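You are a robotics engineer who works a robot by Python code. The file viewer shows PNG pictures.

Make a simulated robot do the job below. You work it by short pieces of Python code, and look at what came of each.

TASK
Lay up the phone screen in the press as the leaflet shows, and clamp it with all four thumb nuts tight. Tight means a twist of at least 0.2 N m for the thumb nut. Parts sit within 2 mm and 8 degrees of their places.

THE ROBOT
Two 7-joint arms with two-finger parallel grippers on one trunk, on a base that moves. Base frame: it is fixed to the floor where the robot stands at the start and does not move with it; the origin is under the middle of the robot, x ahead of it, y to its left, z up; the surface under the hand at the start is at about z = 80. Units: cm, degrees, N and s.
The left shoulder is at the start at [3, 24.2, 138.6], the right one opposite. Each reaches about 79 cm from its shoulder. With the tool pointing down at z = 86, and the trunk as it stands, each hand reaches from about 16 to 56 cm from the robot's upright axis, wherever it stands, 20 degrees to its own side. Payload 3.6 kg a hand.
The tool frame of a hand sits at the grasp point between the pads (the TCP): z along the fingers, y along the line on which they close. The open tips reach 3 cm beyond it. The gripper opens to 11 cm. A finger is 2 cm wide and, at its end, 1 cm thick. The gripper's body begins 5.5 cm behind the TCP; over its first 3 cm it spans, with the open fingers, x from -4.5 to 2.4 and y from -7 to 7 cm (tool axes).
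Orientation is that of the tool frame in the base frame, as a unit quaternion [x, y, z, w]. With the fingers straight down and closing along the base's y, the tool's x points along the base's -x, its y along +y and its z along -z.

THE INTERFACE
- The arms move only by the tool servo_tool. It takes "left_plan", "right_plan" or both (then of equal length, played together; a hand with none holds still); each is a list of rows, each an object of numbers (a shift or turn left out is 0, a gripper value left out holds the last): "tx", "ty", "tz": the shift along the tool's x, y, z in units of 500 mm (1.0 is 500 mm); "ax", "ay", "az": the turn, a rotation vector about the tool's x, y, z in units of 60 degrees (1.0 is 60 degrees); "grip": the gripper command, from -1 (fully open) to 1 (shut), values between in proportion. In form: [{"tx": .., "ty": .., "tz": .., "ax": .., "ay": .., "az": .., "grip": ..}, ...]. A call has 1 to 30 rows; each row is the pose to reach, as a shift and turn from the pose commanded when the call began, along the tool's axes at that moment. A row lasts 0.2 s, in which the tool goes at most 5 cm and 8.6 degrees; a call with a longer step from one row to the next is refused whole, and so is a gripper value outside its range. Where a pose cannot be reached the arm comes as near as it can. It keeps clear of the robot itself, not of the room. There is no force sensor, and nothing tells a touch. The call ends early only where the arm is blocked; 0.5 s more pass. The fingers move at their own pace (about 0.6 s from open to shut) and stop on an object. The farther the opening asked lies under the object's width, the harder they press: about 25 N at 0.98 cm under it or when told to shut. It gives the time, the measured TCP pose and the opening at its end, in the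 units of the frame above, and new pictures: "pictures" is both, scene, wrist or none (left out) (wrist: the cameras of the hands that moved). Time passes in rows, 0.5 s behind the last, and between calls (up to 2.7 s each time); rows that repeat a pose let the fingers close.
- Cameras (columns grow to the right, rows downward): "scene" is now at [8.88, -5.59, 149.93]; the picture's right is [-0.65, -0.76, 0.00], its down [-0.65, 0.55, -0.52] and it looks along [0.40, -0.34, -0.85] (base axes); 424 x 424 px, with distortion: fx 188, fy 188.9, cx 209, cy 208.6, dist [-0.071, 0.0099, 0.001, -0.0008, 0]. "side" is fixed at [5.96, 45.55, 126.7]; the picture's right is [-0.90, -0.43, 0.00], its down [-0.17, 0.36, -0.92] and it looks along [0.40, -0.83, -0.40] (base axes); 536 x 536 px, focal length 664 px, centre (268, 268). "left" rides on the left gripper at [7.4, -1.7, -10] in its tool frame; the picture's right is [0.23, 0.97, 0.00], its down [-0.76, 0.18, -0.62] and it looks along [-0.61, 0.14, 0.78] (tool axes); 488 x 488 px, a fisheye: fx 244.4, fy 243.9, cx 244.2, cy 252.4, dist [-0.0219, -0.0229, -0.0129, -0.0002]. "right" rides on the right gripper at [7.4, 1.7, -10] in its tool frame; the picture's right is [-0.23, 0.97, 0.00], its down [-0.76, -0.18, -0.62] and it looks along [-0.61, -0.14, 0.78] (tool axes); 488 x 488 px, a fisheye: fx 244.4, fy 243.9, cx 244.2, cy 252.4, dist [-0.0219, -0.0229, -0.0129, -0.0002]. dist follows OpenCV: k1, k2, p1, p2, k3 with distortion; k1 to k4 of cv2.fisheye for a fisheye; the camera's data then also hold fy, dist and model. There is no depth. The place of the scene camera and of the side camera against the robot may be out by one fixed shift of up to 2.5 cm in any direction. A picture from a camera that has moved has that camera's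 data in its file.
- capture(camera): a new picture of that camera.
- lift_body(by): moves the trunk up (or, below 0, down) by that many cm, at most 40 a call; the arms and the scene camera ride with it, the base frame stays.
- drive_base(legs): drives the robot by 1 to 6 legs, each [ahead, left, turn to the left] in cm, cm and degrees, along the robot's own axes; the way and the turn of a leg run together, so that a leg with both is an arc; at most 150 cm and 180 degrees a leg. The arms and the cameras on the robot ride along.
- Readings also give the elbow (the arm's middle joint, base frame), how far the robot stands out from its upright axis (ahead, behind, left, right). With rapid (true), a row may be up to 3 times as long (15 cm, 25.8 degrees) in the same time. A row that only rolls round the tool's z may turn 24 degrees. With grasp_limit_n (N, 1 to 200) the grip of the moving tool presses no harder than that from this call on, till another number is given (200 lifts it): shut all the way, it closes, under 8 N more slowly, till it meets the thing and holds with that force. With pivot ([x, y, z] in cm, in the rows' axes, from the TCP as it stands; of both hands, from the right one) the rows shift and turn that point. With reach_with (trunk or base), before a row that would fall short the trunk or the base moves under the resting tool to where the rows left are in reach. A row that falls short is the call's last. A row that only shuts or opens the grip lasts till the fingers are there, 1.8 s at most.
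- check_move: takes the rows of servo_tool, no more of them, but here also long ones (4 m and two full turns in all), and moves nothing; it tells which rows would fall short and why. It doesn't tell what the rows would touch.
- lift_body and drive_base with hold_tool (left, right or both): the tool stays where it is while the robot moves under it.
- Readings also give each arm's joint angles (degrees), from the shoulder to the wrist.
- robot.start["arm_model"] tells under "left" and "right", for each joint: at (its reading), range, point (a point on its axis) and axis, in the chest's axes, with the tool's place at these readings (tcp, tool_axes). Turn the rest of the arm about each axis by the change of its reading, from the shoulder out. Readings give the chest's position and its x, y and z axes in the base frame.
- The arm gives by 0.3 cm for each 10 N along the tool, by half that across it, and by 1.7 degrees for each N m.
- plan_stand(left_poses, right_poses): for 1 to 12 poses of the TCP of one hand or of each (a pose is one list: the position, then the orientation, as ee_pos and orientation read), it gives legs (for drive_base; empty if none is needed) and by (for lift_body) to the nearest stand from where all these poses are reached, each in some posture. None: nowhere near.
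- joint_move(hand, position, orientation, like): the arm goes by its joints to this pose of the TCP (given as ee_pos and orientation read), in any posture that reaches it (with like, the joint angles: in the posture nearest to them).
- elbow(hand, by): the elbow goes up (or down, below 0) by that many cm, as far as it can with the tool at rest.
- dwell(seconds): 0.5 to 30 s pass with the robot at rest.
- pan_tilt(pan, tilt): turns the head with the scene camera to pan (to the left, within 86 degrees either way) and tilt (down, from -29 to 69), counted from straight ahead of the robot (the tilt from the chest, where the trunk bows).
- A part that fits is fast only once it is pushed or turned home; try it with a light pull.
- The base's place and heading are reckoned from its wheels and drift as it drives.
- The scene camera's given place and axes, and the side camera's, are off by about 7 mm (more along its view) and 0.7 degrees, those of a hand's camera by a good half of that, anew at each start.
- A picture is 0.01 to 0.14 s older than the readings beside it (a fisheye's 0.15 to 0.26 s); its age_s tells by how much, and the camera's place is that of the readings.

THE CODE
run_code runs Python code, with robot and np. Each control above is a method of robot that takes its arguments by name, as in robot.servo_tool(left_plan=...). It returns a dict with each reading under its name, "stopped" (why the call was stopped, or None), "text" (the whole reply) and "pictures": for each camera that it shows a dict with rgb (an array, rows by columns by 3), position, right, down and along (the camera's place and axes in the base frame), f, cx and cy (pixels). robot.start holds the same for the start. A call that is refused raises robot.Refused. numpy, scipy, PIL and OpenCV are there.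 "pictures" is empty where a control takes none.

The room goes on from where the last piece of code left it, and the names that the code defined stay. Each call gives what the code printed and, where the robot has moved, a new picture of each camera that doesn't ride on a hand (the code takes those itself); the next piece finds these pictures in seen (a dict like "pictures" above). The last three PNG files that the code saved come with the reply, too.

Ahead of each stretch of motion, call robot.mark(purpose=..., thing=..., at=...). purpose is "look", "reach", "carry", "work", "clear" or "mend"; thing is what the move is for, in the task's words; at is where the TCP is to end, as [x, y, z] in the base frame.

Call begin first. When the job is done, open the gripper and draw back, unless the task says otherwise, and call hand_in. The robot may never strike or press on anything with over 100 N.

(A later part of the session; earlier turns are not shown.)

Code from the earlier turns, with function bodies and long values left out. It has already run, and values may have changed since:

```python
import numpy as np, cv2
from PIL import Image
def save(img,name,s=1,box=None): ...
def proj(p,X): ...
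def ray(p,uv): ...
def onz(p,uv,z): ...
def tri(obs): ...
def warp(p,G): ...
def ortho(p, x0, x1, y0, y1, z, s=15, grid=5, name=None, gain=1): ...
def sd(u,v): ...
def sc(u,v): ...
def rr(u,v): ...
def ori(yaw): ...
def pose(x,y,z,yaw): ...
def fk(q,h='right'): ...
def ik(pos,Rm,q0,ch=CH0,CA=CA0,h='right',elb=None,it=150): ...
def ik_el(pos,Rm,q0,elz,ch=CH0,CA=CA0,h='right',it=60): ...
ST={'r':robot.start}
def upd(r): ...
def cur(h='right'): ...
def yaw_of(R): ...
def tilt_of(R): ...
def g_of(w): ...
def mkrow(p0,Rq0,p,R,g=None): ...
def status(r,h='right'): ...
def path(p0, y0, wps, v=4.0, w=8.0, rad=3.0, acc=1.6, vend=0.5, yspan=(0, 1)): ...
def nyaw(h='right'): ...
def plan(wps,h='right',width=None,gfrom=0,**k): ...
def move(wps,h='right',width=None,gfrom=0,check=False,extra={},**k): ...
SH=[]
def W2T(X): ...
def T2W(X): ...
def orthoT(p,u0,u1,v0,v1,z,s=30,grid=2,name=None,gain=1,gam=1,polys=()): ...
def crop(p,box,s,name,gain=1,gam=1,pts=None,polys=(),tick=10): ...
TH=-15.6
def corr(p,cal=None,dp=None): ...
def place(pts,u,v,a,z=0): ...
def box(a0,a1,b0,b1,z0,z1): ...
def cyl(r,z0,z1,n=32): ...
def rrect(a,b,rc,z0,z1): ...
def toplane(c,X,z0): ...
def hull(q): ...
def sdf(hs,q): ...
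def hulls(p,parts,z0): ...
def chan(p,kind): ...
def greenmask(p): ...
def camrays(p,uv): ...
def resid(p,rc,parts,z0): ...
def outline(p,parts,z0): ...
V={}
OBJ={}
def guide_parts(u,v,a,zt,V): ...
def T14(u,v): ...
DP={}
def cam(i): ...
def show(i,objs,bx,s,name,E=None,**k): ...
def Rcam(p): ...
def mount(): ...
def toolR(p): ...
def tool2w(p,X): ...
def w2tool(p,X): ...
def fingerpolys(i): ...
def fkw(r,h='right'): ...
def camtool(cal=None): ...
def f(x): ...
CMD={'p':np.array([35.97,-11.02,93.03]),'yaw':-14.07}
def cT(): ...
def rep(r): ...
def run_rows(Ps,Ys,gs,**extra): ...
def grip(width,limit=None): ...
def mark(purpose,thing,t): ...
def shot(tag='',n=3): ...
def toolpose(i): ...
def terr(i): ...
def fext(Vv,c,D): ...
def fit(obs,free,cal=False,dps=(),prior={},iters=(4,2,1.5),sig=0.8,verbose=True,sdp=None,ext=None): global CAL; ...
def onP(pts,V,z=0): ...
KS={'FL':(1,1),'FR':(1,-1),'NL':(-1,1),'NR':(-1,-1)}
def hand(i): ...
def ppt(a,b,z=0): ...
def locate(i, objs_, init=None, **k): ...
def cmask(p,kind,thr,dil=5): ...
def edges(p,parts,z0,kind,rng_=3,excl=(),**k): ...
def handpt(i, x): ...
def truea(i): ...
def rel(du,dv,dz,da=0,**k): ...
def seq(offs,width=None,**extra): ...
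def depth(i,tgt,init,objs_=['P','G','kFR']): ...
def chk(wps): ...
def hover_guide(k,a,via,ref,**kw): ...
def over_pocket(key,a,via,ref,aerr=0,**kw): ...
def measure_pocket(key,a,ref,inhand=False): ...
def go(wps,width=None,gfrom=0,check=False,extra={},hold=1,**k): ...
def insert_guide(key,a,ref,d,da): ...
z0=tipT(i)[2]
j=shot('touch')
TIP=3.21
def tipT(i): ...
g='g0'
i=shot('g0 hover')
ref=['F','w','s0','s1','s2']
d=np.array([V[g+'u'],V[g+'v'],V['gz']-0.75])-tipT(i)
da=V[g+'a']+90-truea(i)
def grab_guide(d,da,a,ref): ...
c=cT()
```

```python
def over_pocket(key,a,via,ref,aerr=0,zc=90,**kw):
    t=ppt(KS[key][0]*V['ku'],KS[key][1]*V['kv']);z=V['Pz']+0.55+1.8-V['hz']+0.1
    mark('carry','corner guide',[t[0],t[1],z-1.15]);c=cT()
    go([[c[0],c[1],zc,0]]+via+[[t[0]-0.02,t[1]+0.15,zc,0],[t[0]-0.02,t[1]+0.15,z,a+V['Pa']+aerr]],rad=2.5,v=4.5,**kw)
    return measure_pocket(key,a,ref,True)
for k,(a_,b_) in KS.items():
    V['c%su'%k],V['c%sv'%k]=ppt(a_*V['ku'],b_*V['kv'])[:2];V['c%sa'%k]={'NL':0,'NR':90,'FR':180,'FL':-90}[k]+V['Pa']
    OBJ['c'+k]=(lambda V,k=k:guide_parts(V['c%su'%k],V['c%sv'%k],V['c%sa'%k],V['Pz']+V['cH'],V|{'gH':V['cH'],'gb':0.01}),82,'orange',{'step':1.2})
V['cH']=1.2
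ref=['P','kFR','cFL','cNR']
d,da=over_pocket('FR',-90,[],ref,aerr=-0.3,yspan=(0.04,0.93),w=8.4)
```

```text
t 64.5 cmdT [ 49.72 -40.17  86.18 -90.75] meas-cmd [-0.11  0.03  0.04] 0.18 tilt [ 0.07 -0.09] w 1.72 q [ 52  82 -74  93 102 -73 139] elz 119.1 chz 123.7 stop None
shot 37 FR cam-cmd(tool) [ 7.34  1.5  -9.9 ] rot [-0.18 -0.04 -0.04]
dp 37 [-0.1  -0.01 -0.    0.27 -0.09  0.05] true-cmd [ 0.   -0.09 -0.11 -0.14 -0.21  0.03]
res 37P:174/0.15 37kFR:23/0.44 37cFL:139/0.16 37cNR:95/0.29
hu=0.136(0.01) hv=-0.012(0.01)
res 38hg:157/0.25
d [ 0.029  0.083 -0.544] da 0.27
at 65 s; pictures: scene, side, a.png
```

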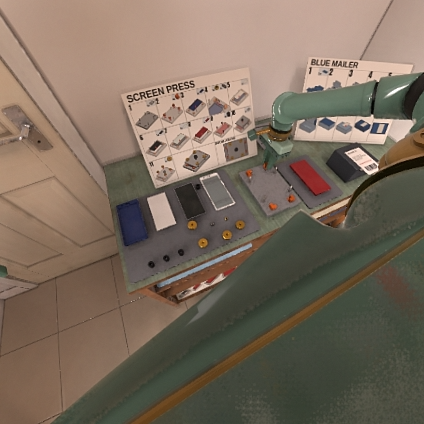

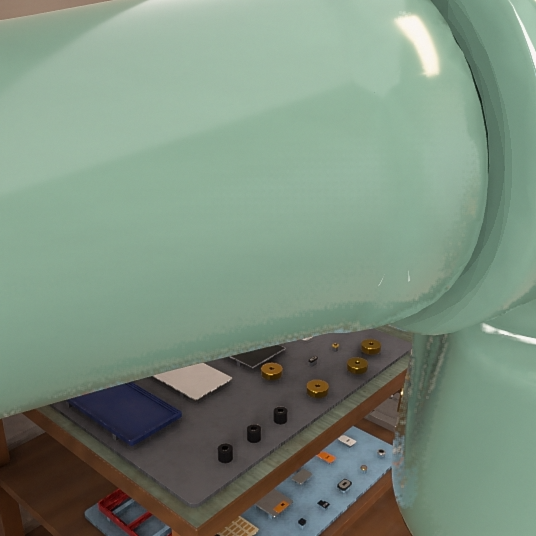

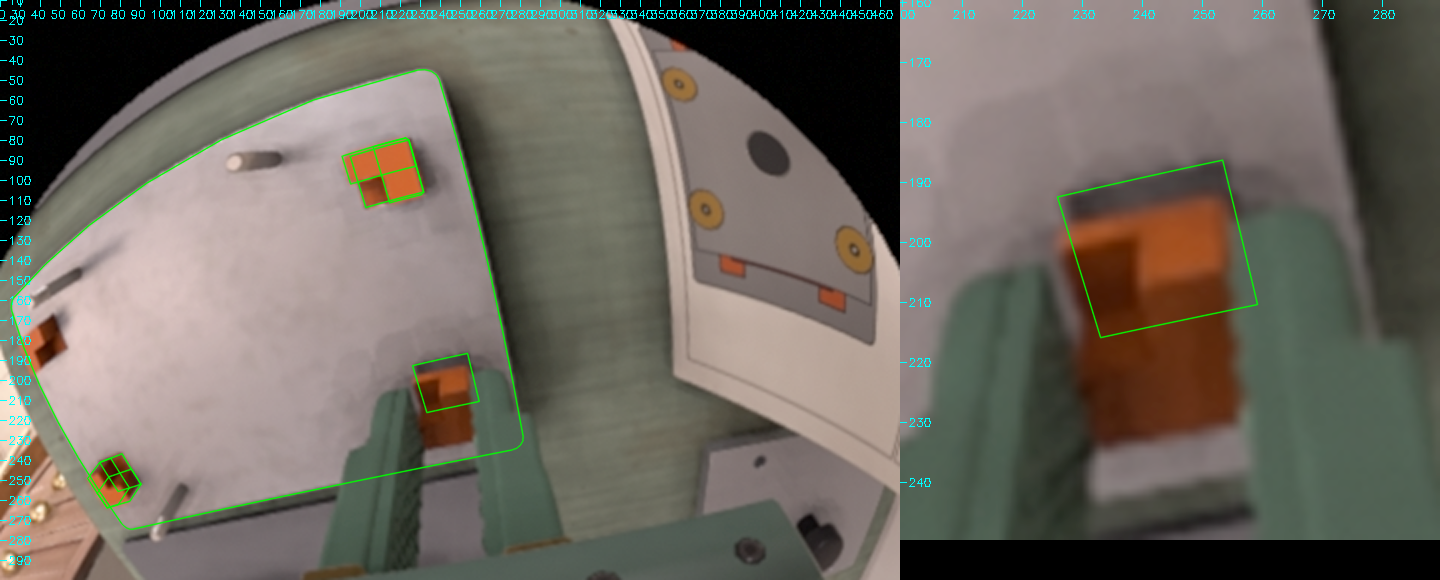

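```python
d,da=insert_guide('FR',-90,ref,d,da)
if d[2]>0.45:
    mark('work','corner guide',cT())
    seq([[0,0,-0.3],[0,0,-0.55],[0,0,-0.6]]);d,da=measure_pocket('FR',-90,ref,True)
    seq([[0,0,0.5],[0,0,0.92],[0,0,0.95]]);d,da=measure_pocket('FR',-90,ref)
```

```text
t 65.3 cmdT [ 49.75 -40.09  85.86 -90.48] meas-cmd [ 0.03 -0.03 -0.08] -0.09 tilt [ 0.07 -0.09] w 1.72 q [ 52  81 -74  92 102 -73 139] elz 118.67 chz 123.7 stop None
shot 39 FR cam-cmd(tool) [ 7.18  1.55 -9.92] rot [-0.2  -0.03  0.15]
dp 39 [-0.07  0.07 -0.04  0.25  0.08 -0.01] true-cmd [-0.04 -0.09 -0.14 -0.12 -0.16 -0.19]
res 39P:174/0.17 39cFL:144/0.16 39cNR:105/0.21
d [ 0.047 -0.003 -0.185] da 0.22
t 66.5 cmdT [ 49.79 -40.09  84.95 -90.26] meas-cmd [-0.11 -0.08  0.12] 0.17 tilt [ 0.16 -0.02] w 1.72 q [ 51  80 -74  91 101 -72 138] elz 118.59 chz 123.71 stop None
shot 40 FR cam-cmd(tool) [  7.31   1.51 -10.15] rot [-0.08  0.   -0.11]
dp 40 [-0.09  0.04 -0.03  0.31 -0.02 -0.09] true-cmd [ 0.01 -0.04 -0.   -0.1  -0.06  0.08]
res 40P:170/0.17 40cFL:151/0.16 40cNR:103/0.25
d [-0.046 -0.048  0.579] da -0.27
t 67.2 cmdT [ 49.79 -40.09  84.35 -90.26] meas-cmd [-0.11 -0.07  0.71] 0.01 tilt [ 0.23 -0.11] w 1.72 q [ 51  80 -74  91 101 -72 138] elz 118.34 chz 123.75 stop None
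shot 41 FR cam-cmd(tool) [  7.32   1.5  -10.73] rot [-0.24 -0.03  0.02]
dp 41 [-0.09  0.09  0.01  0.3  -0.02 -0.08] true-cmd [ 0.02 -0.04  0.59 -0.15 -0.18 -0.01]
res 41P:172/0.18 41cFL:155/0.14 41cNR:105/0.28
hu=0.148(0.01) hv=-0.083(0.01)
res 42hg:135/0.45
d [ 0.011 -0.041  0.585] da -0.18
t 68.1 cmdT [ 49.79 -40.09  85.3  -90.26] meas-cmd [ 0.02 -0.03 -0.13] 0.17 tilt [0. 0.] w 1.72 q [ 51  81 -74  92 102 -72 138] elz 118.36 chz 123.77 stop None
shot 43 FR cam-cmd(tool) [ 7.34  1.58 -9.91] rot [-0.17  0.   -0.1 ]
dp 43 [-0.05  0.12  0.    0.23 -0.04 -0.1 ] true-cmd [ 0.03 -0.05 -0.25 -0.08 -0.07  0.1 ]
res 43P:171/0.15 43cFL:149/0.15 43cNR:106/0.32
d [ 0.01  -0.029  0.481] da -0.29
at 68 s; pictures: scene, side, a.png
```

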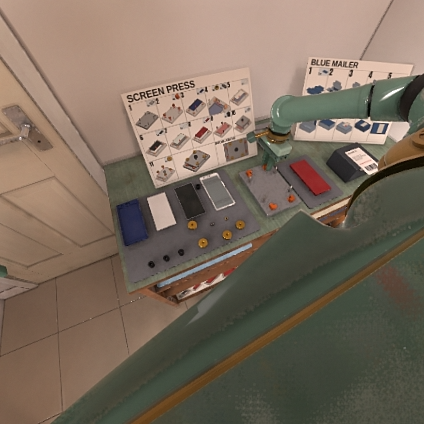

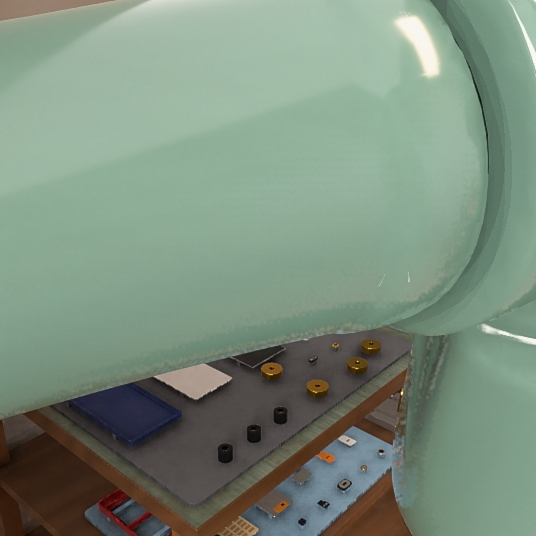

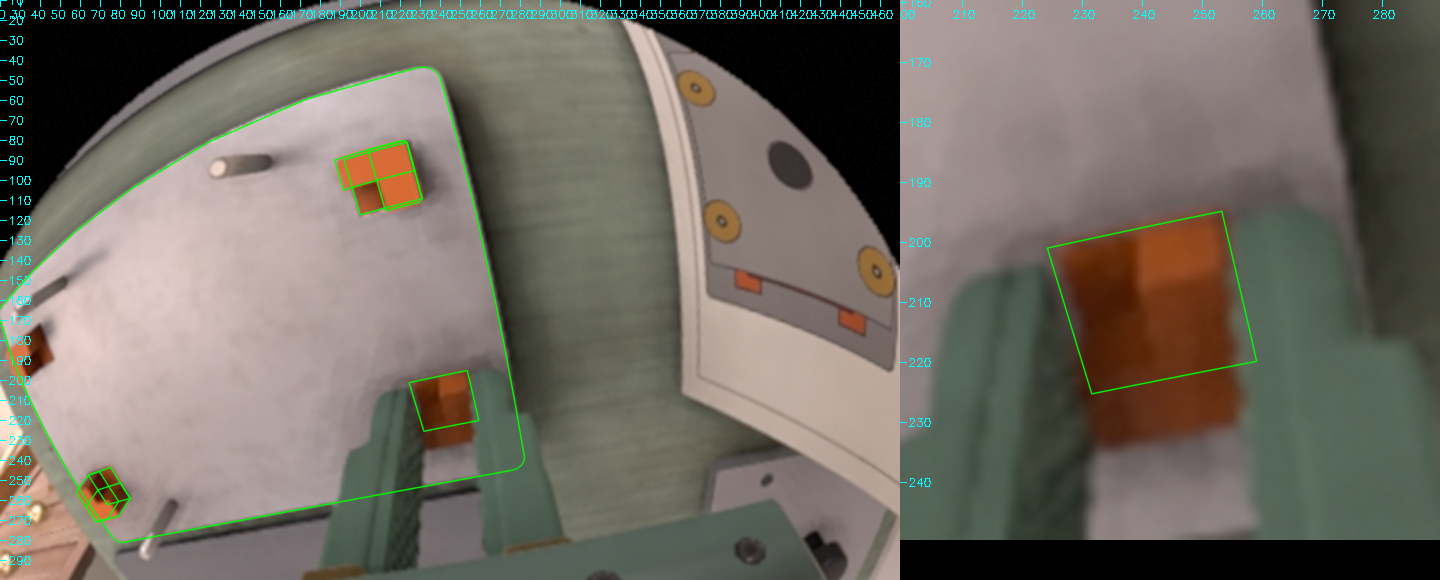

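```python
seq([[0,0,-0.27]])
mark('clear','corner guide',[49.8,-40.1,89])
grip(2.6)
mark('reach','blue frame',[V['Fu'],V['Fv'],84.3])
c=cT();go([[c[0],c[1],89.3,0],[46,-20,90,0],[V['Fu'],V['Fv'],89,0],[V['Fu'],V['Fv'],86.5,-0.2]],rad=2.5,v=4.5,width=8.8,gfrom=0.35,yspan=(0.06,0.9))
i=shot('F hover');ref=['w','s0','s1','s2','n0','F'];locate(i,ref,init=[0,0.0,-0.1,0])
E=fit([(i,'F')],['Fu','Fv','Fa'],iters=(3,1.5))
show(i,ref,(60,20,430,310),3.5,'a.png',gam=0.7)
orthoT(cam(i),39,58,4,17,V['Fz'],55,name='b.png',gam=0.6,grid=1);
```

```text
t 68.5 cmdT [ 49.79 -40.09  85.03 -90.26] meas-cmd [-0.07 -0.02  0.01] 0.17 tilt [ 0.07 -0.09] w 1.72 q [ 51  80 -74  91 101 -72 138] elz 118.58 chz 123.78 stop None
t 69.1 cmdT [ 49.79 -40.09  85.03 -90.26] meas-cmd [-0.09  0.03 -0.16] 0.17 tilt [ 0.07 -0.09] w 2.62 q [ 51  80 -74  91 101 -72 138] elz 118.14 chz 123.77 stop None
t 72.9 cmdT [48.34 10.32 86.5  -0.2 ] meas-cmd [-0.17 -0.01 -0.02] 0.17 tilt [-0.34  0.05] w 8.81 q [  68   11  -80   74   95 -104  110] elz 109.06 chz 123.69 stop None
shot 44 F hover cam-cmd(tool) [  7.48   1.65 -10.01] rot [-0.09  0.21 -0.06]
dp 44 [-0.13  0.03  0.14 -0.09  0.15  0.19] true-cmd [-0.24 -0.04  0.12 -0.03  0.2   0.2 ]
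res 44w:107/0.11 44n0:56/0.08 44F:206/0.23
Fu=48.345(0.01) Fv=10.318(0.01) Fa=-0.361(0.08)
res 44F:206/0.22
at 73 s; pictures: scene, side, a.png, b.png
```

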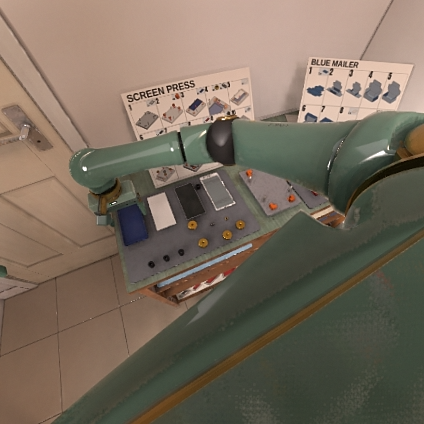

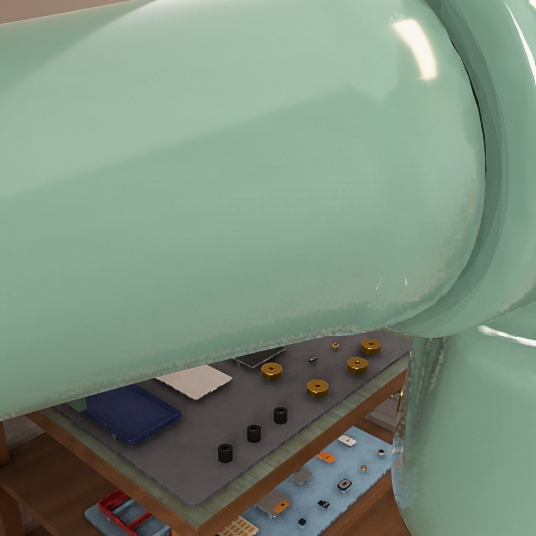

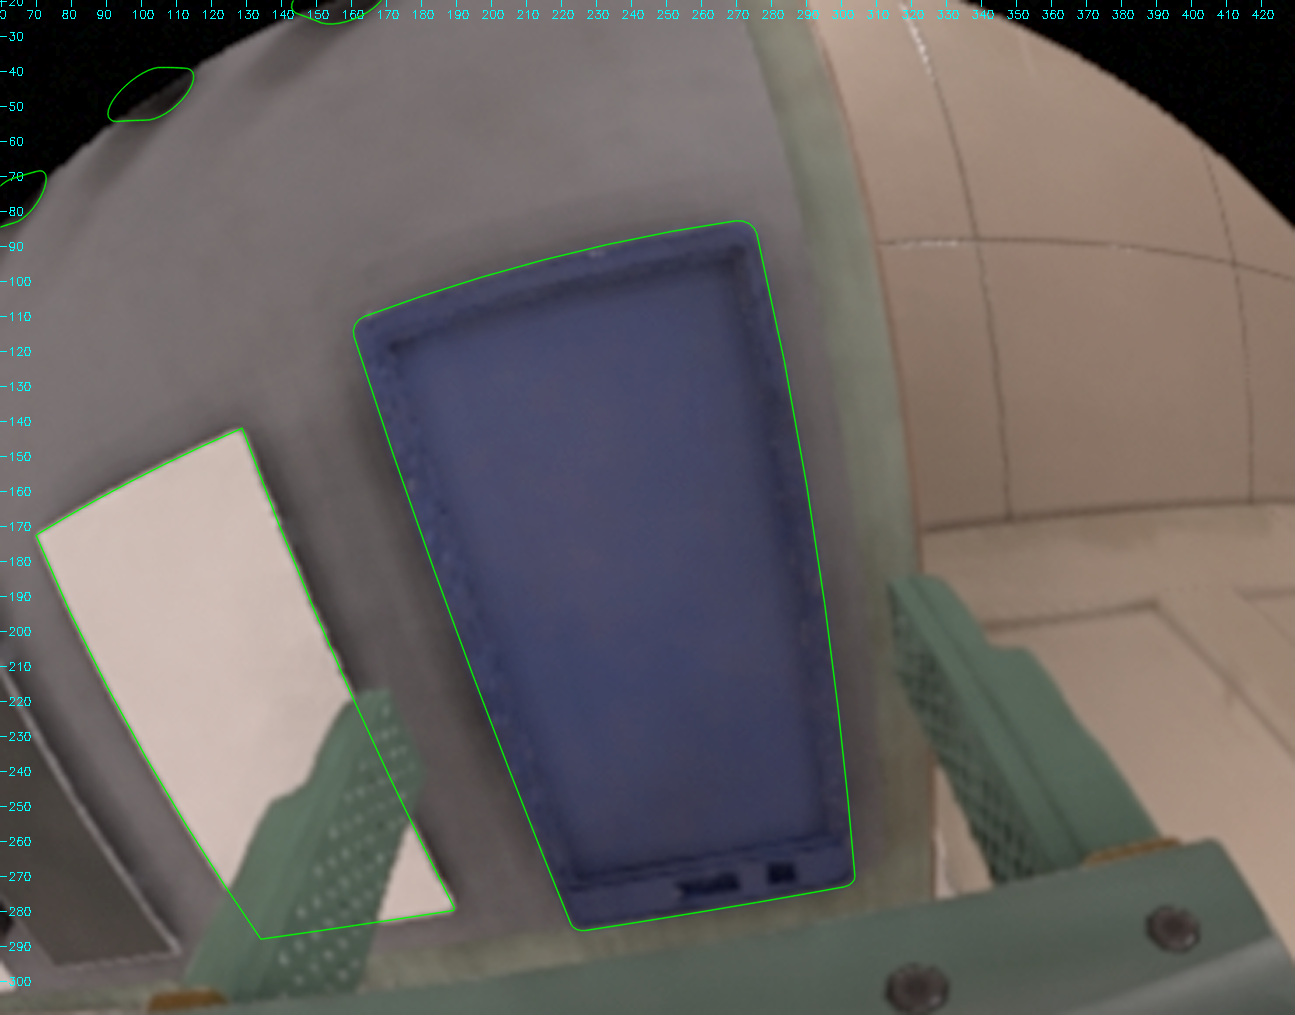

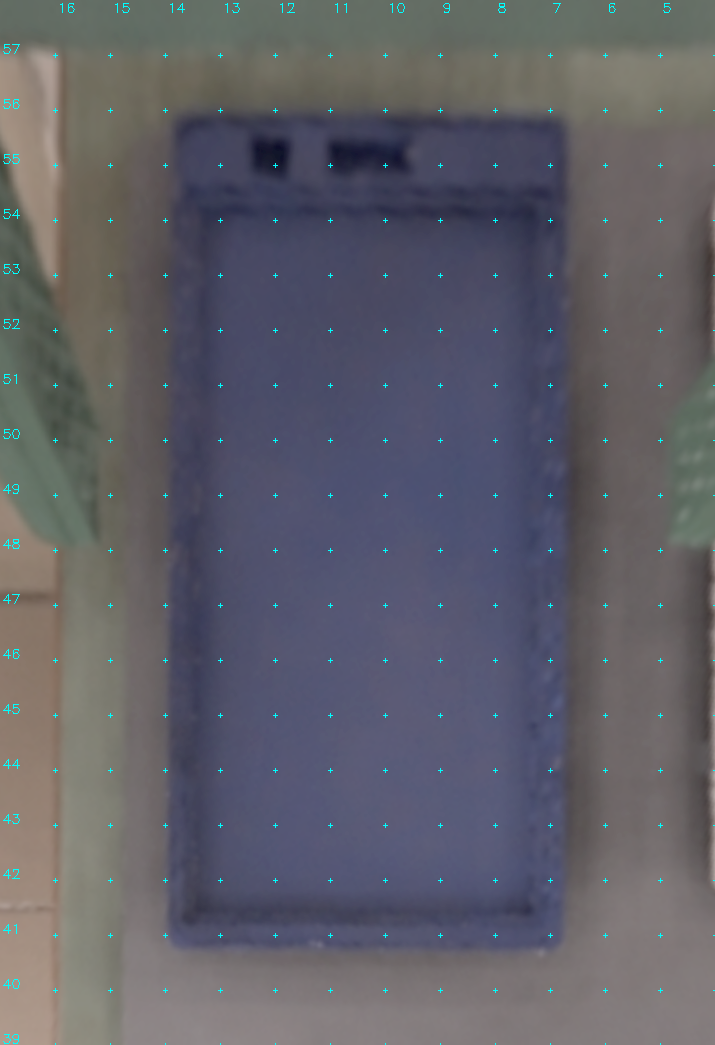

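```python
i=shot('F hover avg',n=12);DP[i]=DP[44].copy();iF=i
d=np.array([V['Fu'],V['Fv'],81.07])-tipT(i);da=V['Fa']-truea(i);print(d,da)
rel(d[0],d[1],d[2]+0.05,da,v=1.2)
i=shot('F down');locate(i,['w','F','n0'],init=[-0.15,0,0,0.2]);d=np.array([V['Fu'],V['Fv'],81.07])-tipT(i);da=V['Fa']-truea(i);print(d,da)
if np.abs(d).max()<0.12:
    r=grip(0);i=shot('F gripped',n=12);locate(i,['w','n0','F'],init=[-0.15,0,0,0.2]);print(tipT(i),truea(i));iFg=i
im=orthoT(cam(i),39,58,4,17,V['Fz'],55,gam=0.6,grid=1)
def stretch(im,lo=2,hi=98):
    g=im.astype(float).sum(2);a,b=np.percentile(g,[lo,hi]);return np.repeat(np.clip((g-a)/(b-a)*255,0,255).astype(np.uint8)[...,None],3,2)
A=orthoT(cam(iF),40,57,6,15,V['Fz'],60,grid=0);B=orthoT(cam(i),40,57,6,15,V['Fz'],60,grid=0)
Image.fromarray(np.hstack([stretch(A,0.5,65),stretch(B,0.5,65)])).save('b.png')
```

```text
shot 45 F hover avg cam-cmd(tool) [  7.48   1.65 -10.01] rot [-0.09  0.21 -0.06]
[ 0.24226602  0.03482369 -2.33651265] -0.3617620058275632
t 74.2 cmdT [48.58 10.36 84.21 -0.56] meas-cmd [-0.01  0.05 -0.17] -0.16 tilt [-0.24 -0.08] w 8.81 q [  66    9  -80   70   92 -100  107] elz 107.95 chz 123.69 stop None
shot 46 F down cam-cmd(tool) [ 7.37  1.63 -9.92] rot [-0.04  0.27 -0.08]
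dp 46 [-0.09  0.01  0.03 -0.14  0.25 -0.04] true-cmd [-0.22  0.02 -0.21 -0.05  0.26  0.11]
res 46w:110/0.10 46F:189/0.18 46n0:24/0.13
[-0.01503604 -0.06127747  0.2789281 ] 0.09592488648792302
at 74 s; pictures: scene, side, b.png
```

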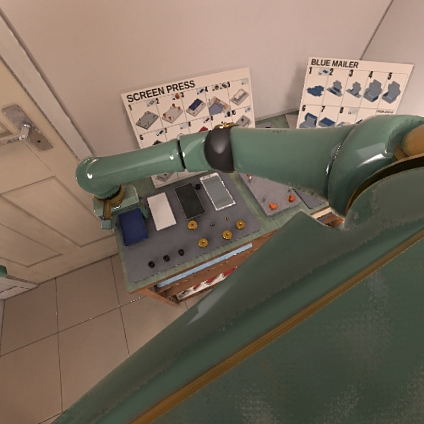

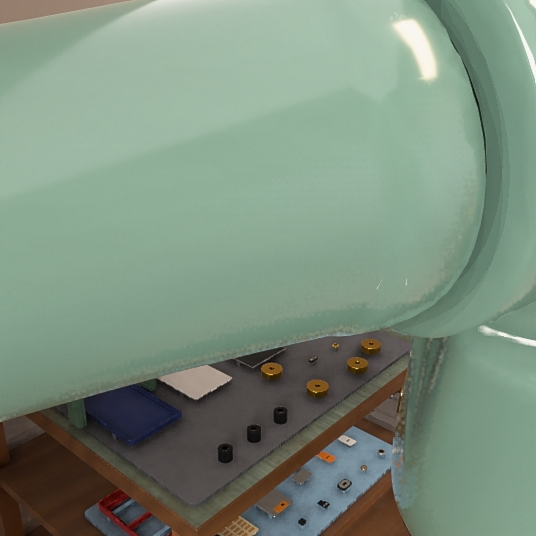

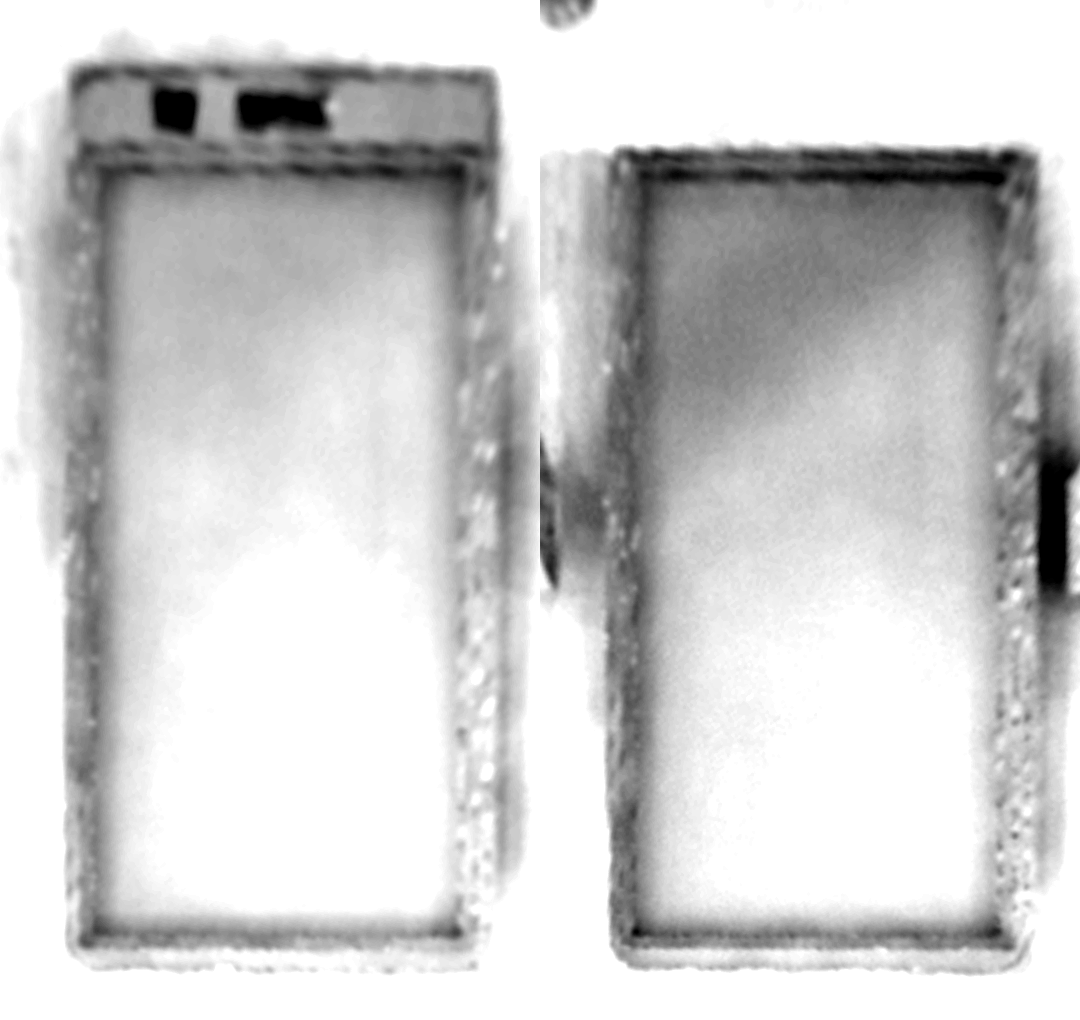

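```python
def go(wps,width=None,gfrom=0,check=False,extra={},hold=1,**k):
    wps=[np.r_[T2W(np.array(a[:3],float)),(a[3] if len(a)>3 else 0)+TH] for a in wps]
    Ps,Ys=path(CMD['p'],CMD['yaw'],wps,**k)
    if hold:
        # soft landing: the last step is split into ever smaller ones
        pp,yp=(Ps[-2],Ys[-2]) if len(Ps)>1 else (CMD['p'],CMD['yaw'])
        fr=[0.25,0.04,0.005,0] if len(Ps)>6 else [0.04,0]
        Ps=np.vstack([Ps[:-1]]+[Ps[-1]+f*(pp-Ps[-1]) for f in fr]);Ys=np.r_[Ys[:-1],[Ys[-1]+f*(yp-Ys[-1]) for f in fr]]
    n=len(Ps)
    if check:
        st=int(np.ceil(n/30));idx=list(range(n-1,-1,-st))[::-1]
        print(n,robot.check_move(right_plan=[mkrow(CMD['p'],ori(CMD['yaw']),Ps[i],ori(Ys[i])) for i in idx])['text']);return
    return run_rows(Ps,Ys,[g_of(width) if (width is not None and i>=gfrom*n) else None for i in range(n)],**extra)
rel(0,-0.05,0.31,0.05,hold=0)
r=grip(0);i=shot('F gripped',n=8);locate(i,['w','n0'],init=[-0.2,0,-0.2,0.1]);print(tipT(i),truea(i));iFg=i
fit([(i,'F')],['Fu','Fv','Fa'],iters=(3,1.5))
V.update(hu=0.,hv=0.,ha=0.,hz=V['Fz']-(tipT(i)[2]+TIP))
OBJ['hF']=(lambda V:[place(rrect(V['Fl'],V['Fw'],0.3,-V['FH'],0),V['hu'],V['hv'],V['ha'],V['hz'])],-2.8,'blue',{'step':2,'thr':0.006})
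h=hand(i);fit([(h,'hF')],['hu','hv','ha'],iters=(3,1.5));print(V['hz']);show(h,['hF'],(100,50,360,310),4,'a.png',gam=0.7);
```

```text
t 74.8 cmdT [48.58 10.31 84.52 -0.51] meas-cmd [ 0.06  0.14 -0.28] -0.21 tilt [-0.24 -0.08] w 8.81 q [  66    9  -80   70   92 -101  107] elz 107.97 chz 123.69 stop None
t 75.7 cmdT [48.58 10.31 84.52 -0.51] meas-cmd [ 0.06  0.13 -0.25] 0.01 tilt [-0.37 -0.18] w 7.12 q [  66    9  -80   70   92 -101  107] elz 107.73 chz 123.69 stop None
shot 47 F gripped cam-cmd(tool) [ 7.49  1.86 -9.84] rot [0.15 0.25 0.08]
dp 47 [ 0.    0.02  0.09  0.03  0.05 -0.02] true-cmd [-0.12  0.05 -0.26 -0.15  0.27  0.01]
res 47w:115/0.07 47n0:26/0.21
[48.46269016 10.35484947 81.05065071] -0.5017337318918731
Fu=48.321(0.01) Fv=10.372(0.01) Fa=-0.419(0.07)
res 47F:170/0.19
hu=-0.140(0.01) hv=0.017(0.00) ha=0.071(0.06)
res 48hF:255/0.16
-2.7710770188191844
at 76 s; pictures: scene, side, a.png
```

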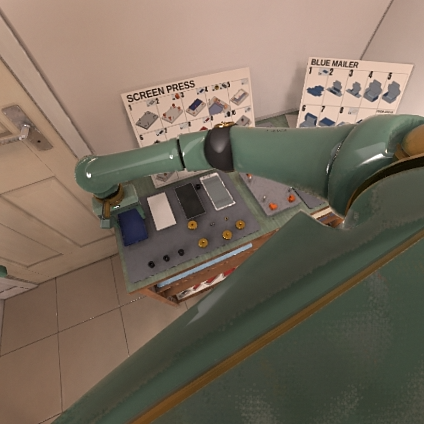

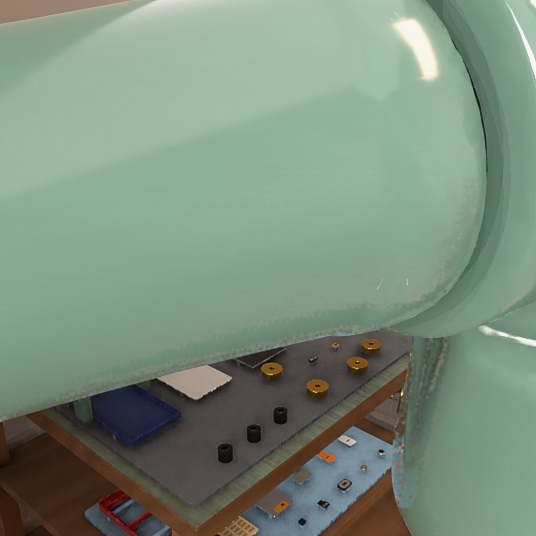

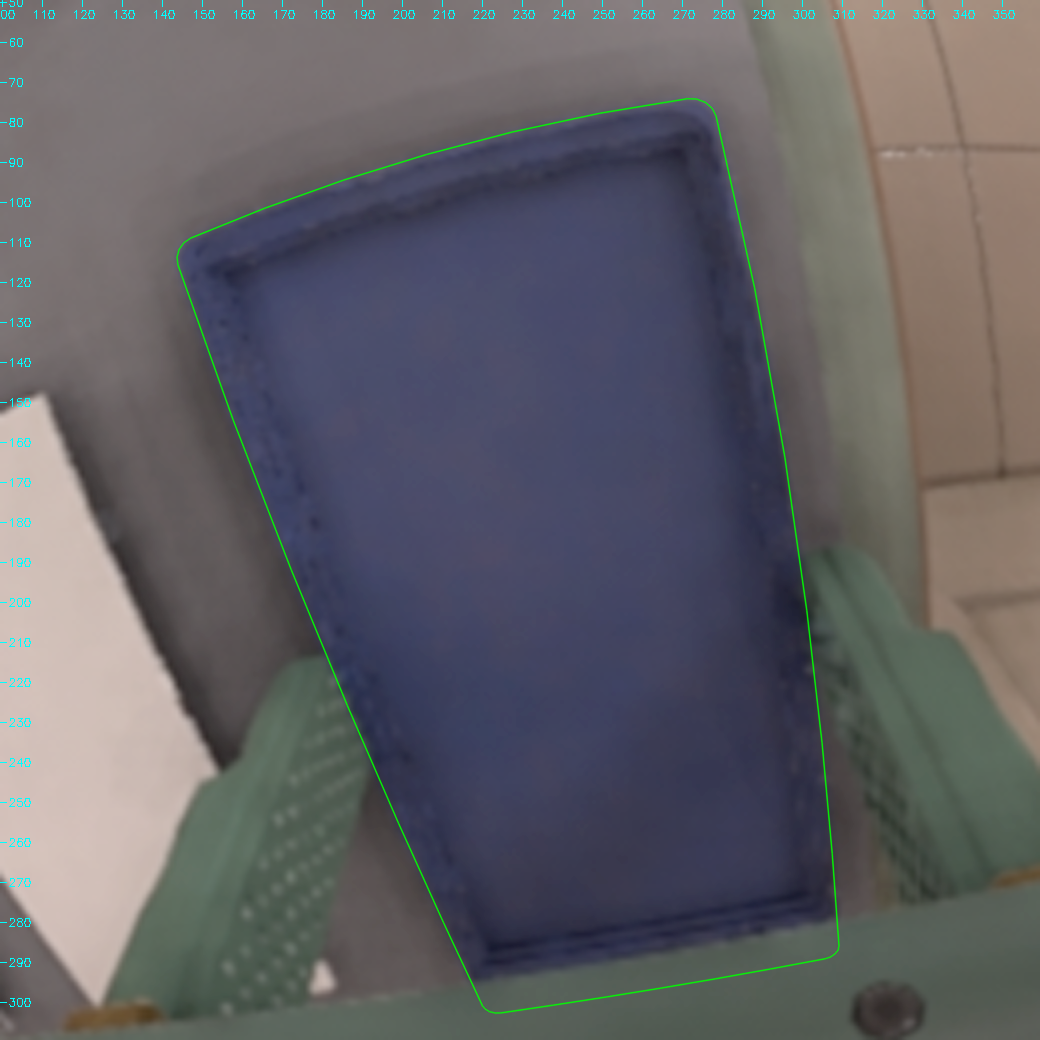

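```python
t=ppt(0,0);mark('carry','blue frame',[t[0],t[1],84.7]);c=cT()
tu,tv=t[0]+0.14-0.05,t[1]+0.05
go([[c[0],c[1],89.6,0],[tu,tv,89.6,0],[tu,tv,86.45,-0.6]],rad=2.5,v=4.0)
i=shot('F over press',n=5);OBJ['P'][3]['excl']=[('orange',0.13),('blue',0.04)]
for k in KS: OBJ['c'+k][3]['excl']=[('blue',0.03)]
ref=['P','cNL','cNR','G','n3'];locate(i,ref,init=[0.05,-0.05,-0.15,0.2])
h=hand(i);fit([(h,'hF')],['hu','hv','ha'],iters=(3,1.5))
show(i,ref+['cFL','cFR'],(70,30,380,310),4,'a.png',gam=0.8);
```

```text
t 79.6 cmdT [ 42.22 -36.56  86.45  -0.6 ] meas-cmd [-0.07  0.06 -0.01] 0.1 tilt [-0.34  0.05] w 7.12 q [ 46  89 -75 113  93 -68  63] elz 121.25 chz 123.66 stop None
shot 49 F over press cam-cmd(tool) [  7.25   1.84 -10.02] rot [-0.01  0.25 -0.08]
dp 49 [-0.01  0.01 -0.   -0.12 -0.04 -0.09] true-cmd [-0.   -0.06 -0.15 -0.    0.26  0.08]
res 49P:138/0.20 49cNL:93/0.58 49cNR:83/0.50 49G:76/0.10
hu=-0.139(0.01) hv=0.022(0.00) ha=0.122(0.06)
res 50hF:250/0.14
at 80 s; pictures: scene, side, a.png
```

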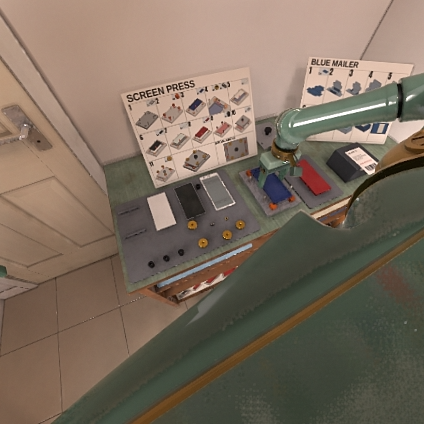

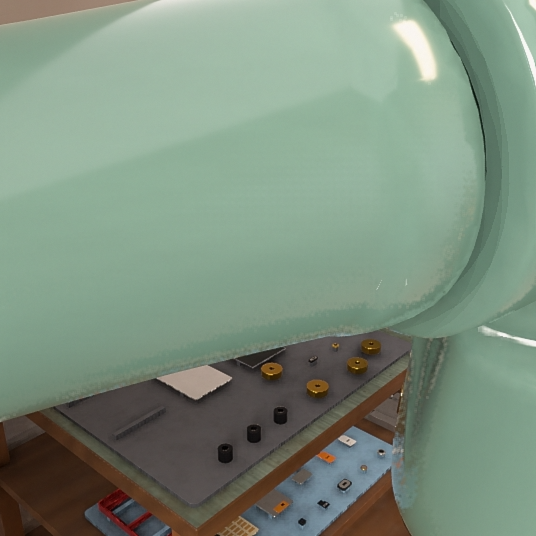

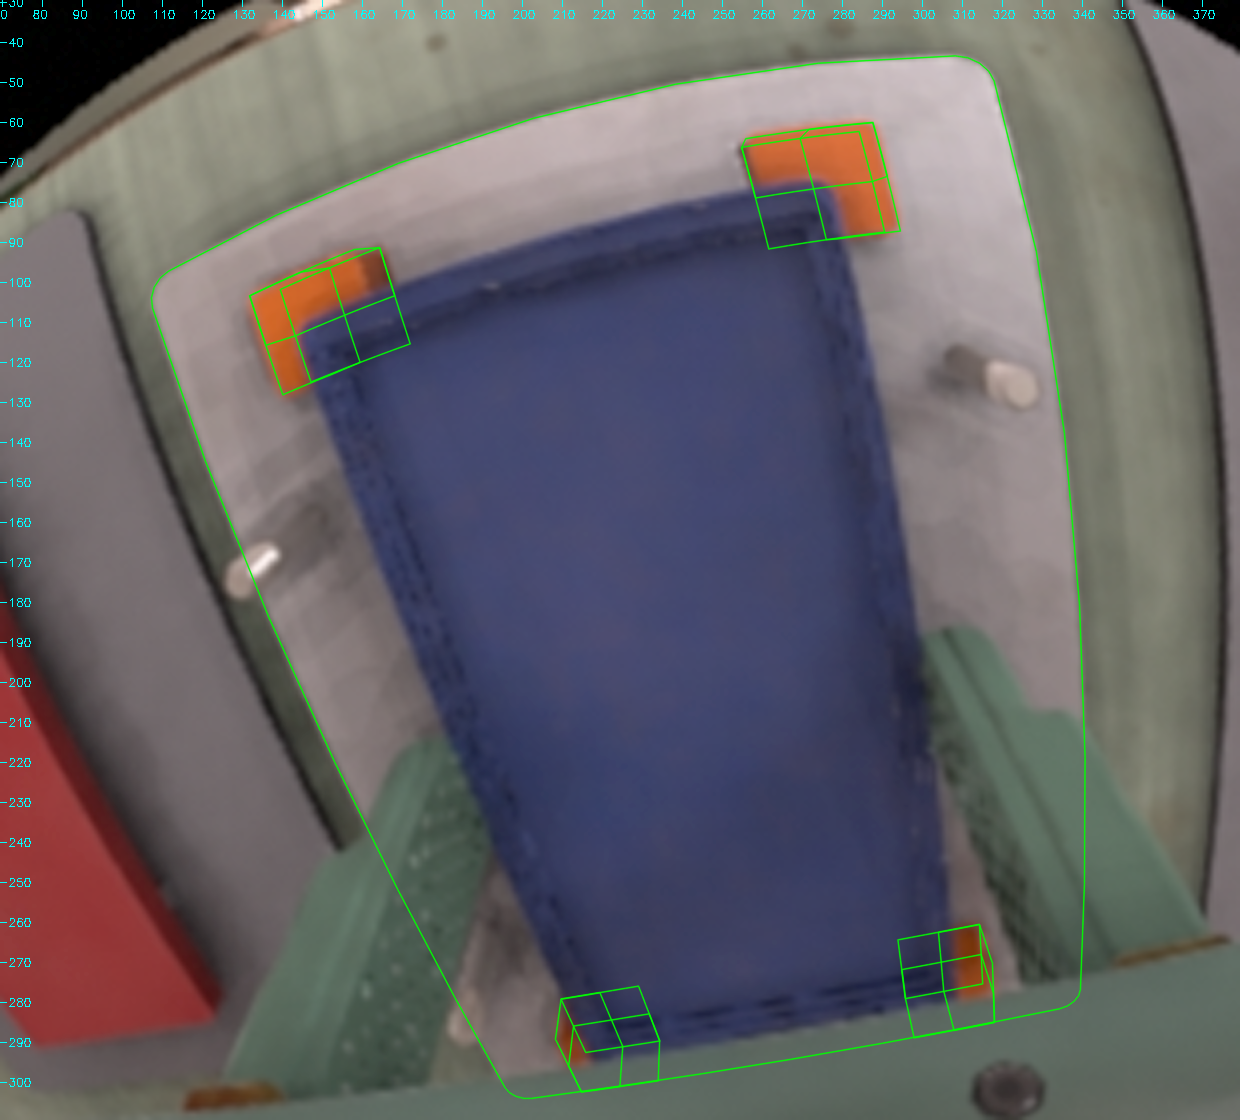

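```python
def off_plate(i,zb,tgt):
    b=handpt(i,[V['hu'],V['hv'],zb]);d=np.array(tgt[:3])-b;da=tgt[3]-(truea(i)+V['ha']);print('d',np.round(d,3),'da',round(da,2));return d,da
locate(i,['P','G'],init=[0.0,-0.05,-0.15,0.1])
d,da=off_plate(i,V['hz']-0.55,np.r_[ppt(0,0),V['Pa']])
fit([(i,'cNL'),(i,'cNR')],['cNLu','cNLv','cNRu','cNRv','gs'],iters=(2,1.5))
print(ppt(-V['ku'],V['kv']),ppt(-V['ku'],-V['kv']))
fit([(j,'cFL') for j in (20,37,39,40,43)],['cFLu','cFLv','cFLa'],iters=(2,1.5));print(ppt(V['ku'],V['kv']))
c4=[handpt(i,place([[a*V['Fl'],b*V['Fw'],V['hz']-0.55]],V['hu'],V['hv'],V['ha'])[0]) for a,b in KS.values()];print(np.round(c4,2))
```

```text
dp 49 [-0.1   0.07 -0.02 -0.12 -0.02 -0.06] true-cmd [-0.01 -0.04 -0.13 -0.1   0.29  0.07]
res 49P:138/0.09 49G:77/0.09
d [ 0.056 -0.033 -1.729] da -0.04
cNLu=34.485(0.01) cNLv=-32.865(0.01) cNRu=34.470(0.01) cNRv=-40.216(0.01) gs=1.790(0.01)
res 49cNL:97/0.13 49cNR:88/0.15
[ 34.51364846 -32.89614891  81.27598016] [ 34.45603328 -40.20165028  81.27598016]
cFLu=49.774(0.00) cFLv=-33.036(0.00) cFLa=-90.614(0.25)
res 20cFL:88/0.14 37cFL:143/0.14 39cFL:148/0.13 40cFL:157/0.15 43cFL:158/0.13
[ 49.79799416 -33.01668962  81.27598016]
[[ 49.73 -33.03  82.96]
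 [ 49.68 -40.23  82.97]
 [ 34.47 -32.92  83.04]
 [ 34.41 -40.12  83.05]]
at 80 s; pictures: none, as the robot has not moved
```

```python
V['gs']=1.79
def meas_plate(hobj,ref,zb,tgt,tag='',init=[0,-0.05,-0.12,0.1],free=['hu','hv','ha'],box=(70,30,380,310),n=3):
    i=shot(tag,n=n);locate(i,ref,init=init)
    h=hand(i);fit([(h,hobj)],free,iters=(3,1.5))
    d,da=off_plate(i,zb,tgt);crop(SH[i],box,4,'a.png',gam=0.75,polys=outline(cam(h),OBJ[hobj][0](V),OBJ[hobj][1]));return i,d,da
ref=['P','G','cNL','cNR'];tgt=np.r_[ppt(0,0),V['Pa']]
rel(d[0],d[1],-0.35,0)
i,d,da=meas_plate('hF',ref,V['hz']-0.55,tgt)
if np.abs(d[:2]).max()<0.07 and abs(da)<0.35:
    x,y=d[0]*0.7,d[1]*0.7
    seq([[x,y,-0.15],[x,y,-0.35],[x,y,-0.5],[x,y,-0.52]])
    i,d,da=meas_plate('hF',ref,V['hz']-0.55,tgt)
```

```text
t 80.1 cmdT [ 42.27 -36.59  86.1   -0.6 ] meas-cmd [-0.16  0.03 -0.19] 0.1 tilt [-0.34  0.05] w 7.12 q [ 45  89 -75 112  92 -68  63] elz 121.39 chz 123.66 stop None
shot 51  cam-cmd(tool) [ 7.32  1.75 -9.96] rot [ 0.09  0.16 -0.06]
dp 51 [-0.04  0.07  0.01 -0.1   0.04  0.24] true-cmd [-0.06 -0.08  0.13 -0.15  0.22  0.07]
res 51P:139/0.09 51G:76/0.10 51cNL:98/0.14 51cNR:85/0.13
hu=-0.137(0.01) hv=0.024(0.00) ha=0.126(0.05)
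res 52hF:249/0.12
d [ 0.051  0.04  -1.637] da -0.05
t 81.1 cmdT [ 42.31 -36.56  85.58  -0.6 ] meas-cmd [ 0.05 -0.1   0.09] 0.1 tilt [ 0.05 -0.47] w 7.12 q [ 45  89 -75 112  91 -67  63] elz 121.17 chz 123.66 stop None
shot 53  cam-cmd(tool) [  7.39   1.7  -10.06] rot [ 0.35 -0.26 -0.14]
dp 53 [-0.02  0.05 -0.09 -0.01  0.04 -0.05] true-cmd [ 0.05 -0.16  0.01 -0.39 -0.22  0.05]
res 53P:146/0.09 53G:72/0.09 53cNL:110/0.18 53cNR:75/0.29
hu=-0.132(0.01) hv=0.021(0.01) ha=-0.149(0.08)
res 54hF:246/0.41
d [-0.105  0.094 -0.99 ] da 0.24
at 81 s; pictures: scene, side, a.png
```

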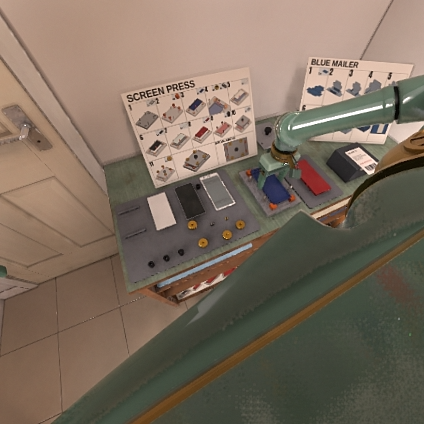

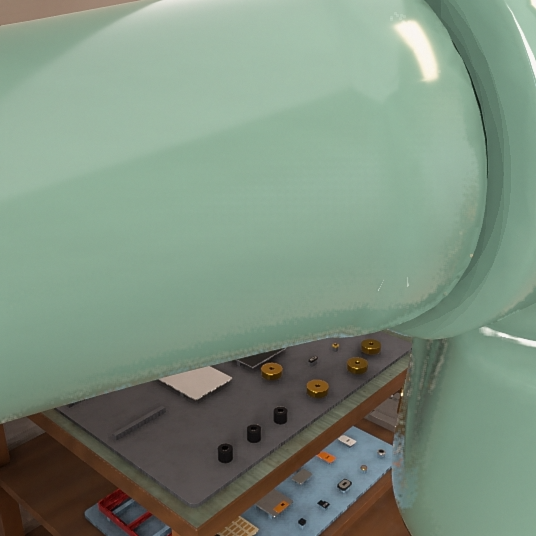

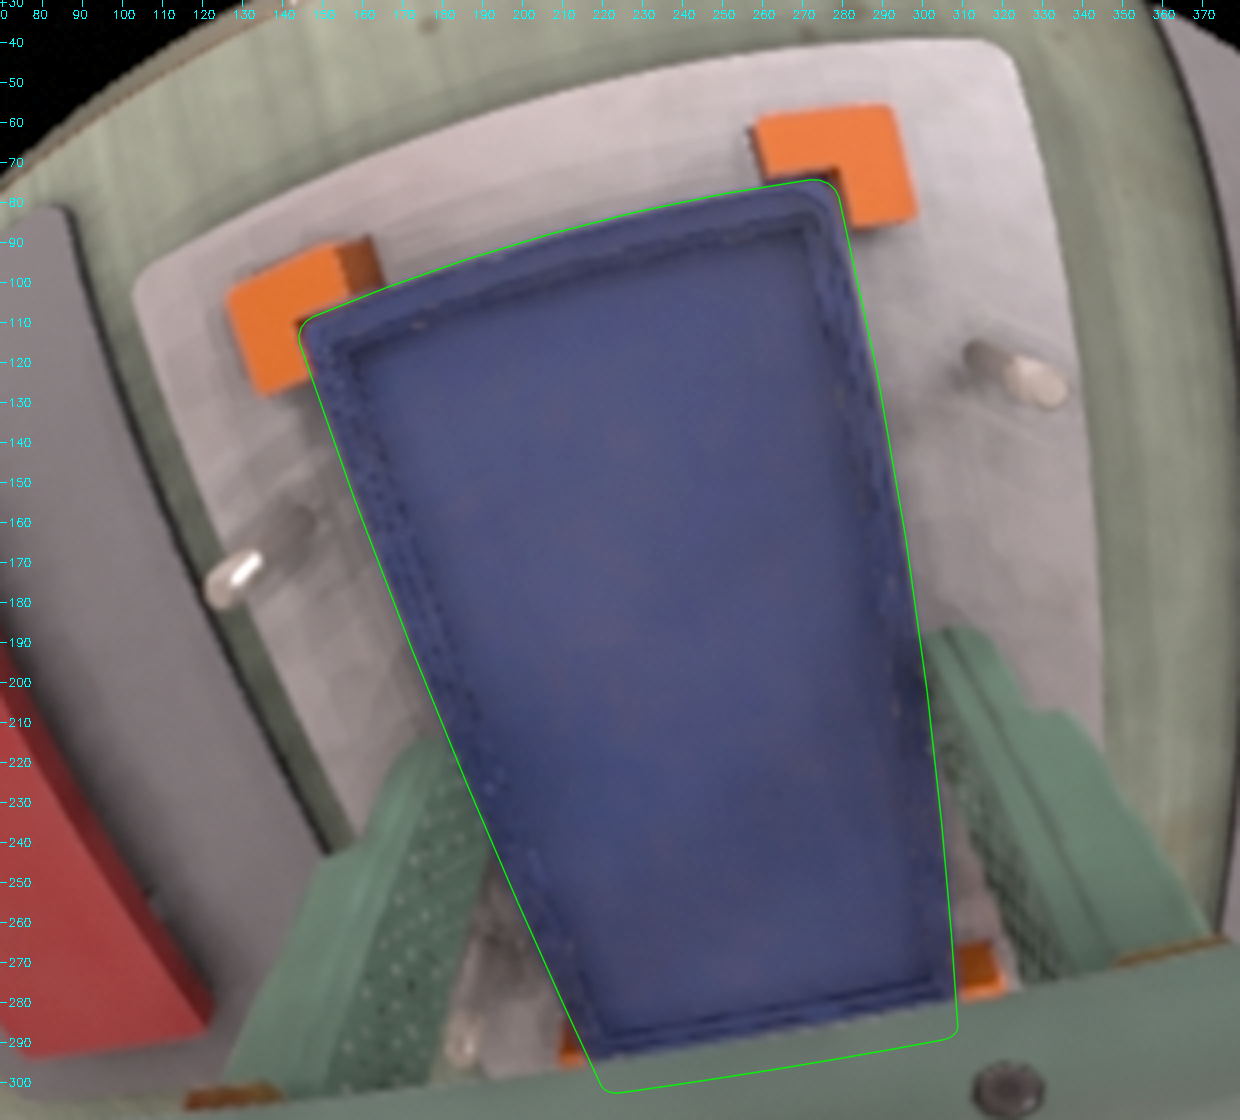

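```python
_shot=shot
def shot(tag='',n=3,wait=True):
    if wait and ST.get('still')!=ST['r']['time']:
        upd(robot.dwell(seconds=0.5));ST['still']=ST['r']['time']
    return _shot(tag,n)
V.update(hp=0.)
def pitched(pts,V):
    pts=np.array(pts,float);pts[:,2]+=(pts[:,0]+V['hu'])*np.tan(np.radians(V['hp']));return pts
OBJ['hF']=(lambda V:[place(pitched(rrect(V['Fl'],V['Fw'],0.3,-V['FH'],0),V),V['hu'],V['hv'],V['ha'],V['hz'])],-2.8,'blue',{'step':2,'thr':0.006})
i,d,da=meas_plate('hF',ref,V['hz']-0.55,tgt,free=['hu','hv','ha','hp'])
```

```text
shot 55  cam-cmd(tool) [  7.39   1.7  -10.06] rot [ 0.35 -0.24 -0.15]
dp 55 [-0.04  0.02 -0.1  -0.01  0.04 -0.07] true-cmd [ 0.05 -0.15 -0.01 -0.39 -0.23  0.05]
res 55P:141/0.08 55G:74/0.10 55cNL:112/0.17 55cNR:89/0.37
hu=-0.144(0.01) hv=0.018(0.00) ha=0.136(0.07) hp=1.685(0.20)
res 56hF:237/0.13
d [-0.09   0.092 -0.969] da -0.04
at 82 s; pictures: scene, side, a.png
```

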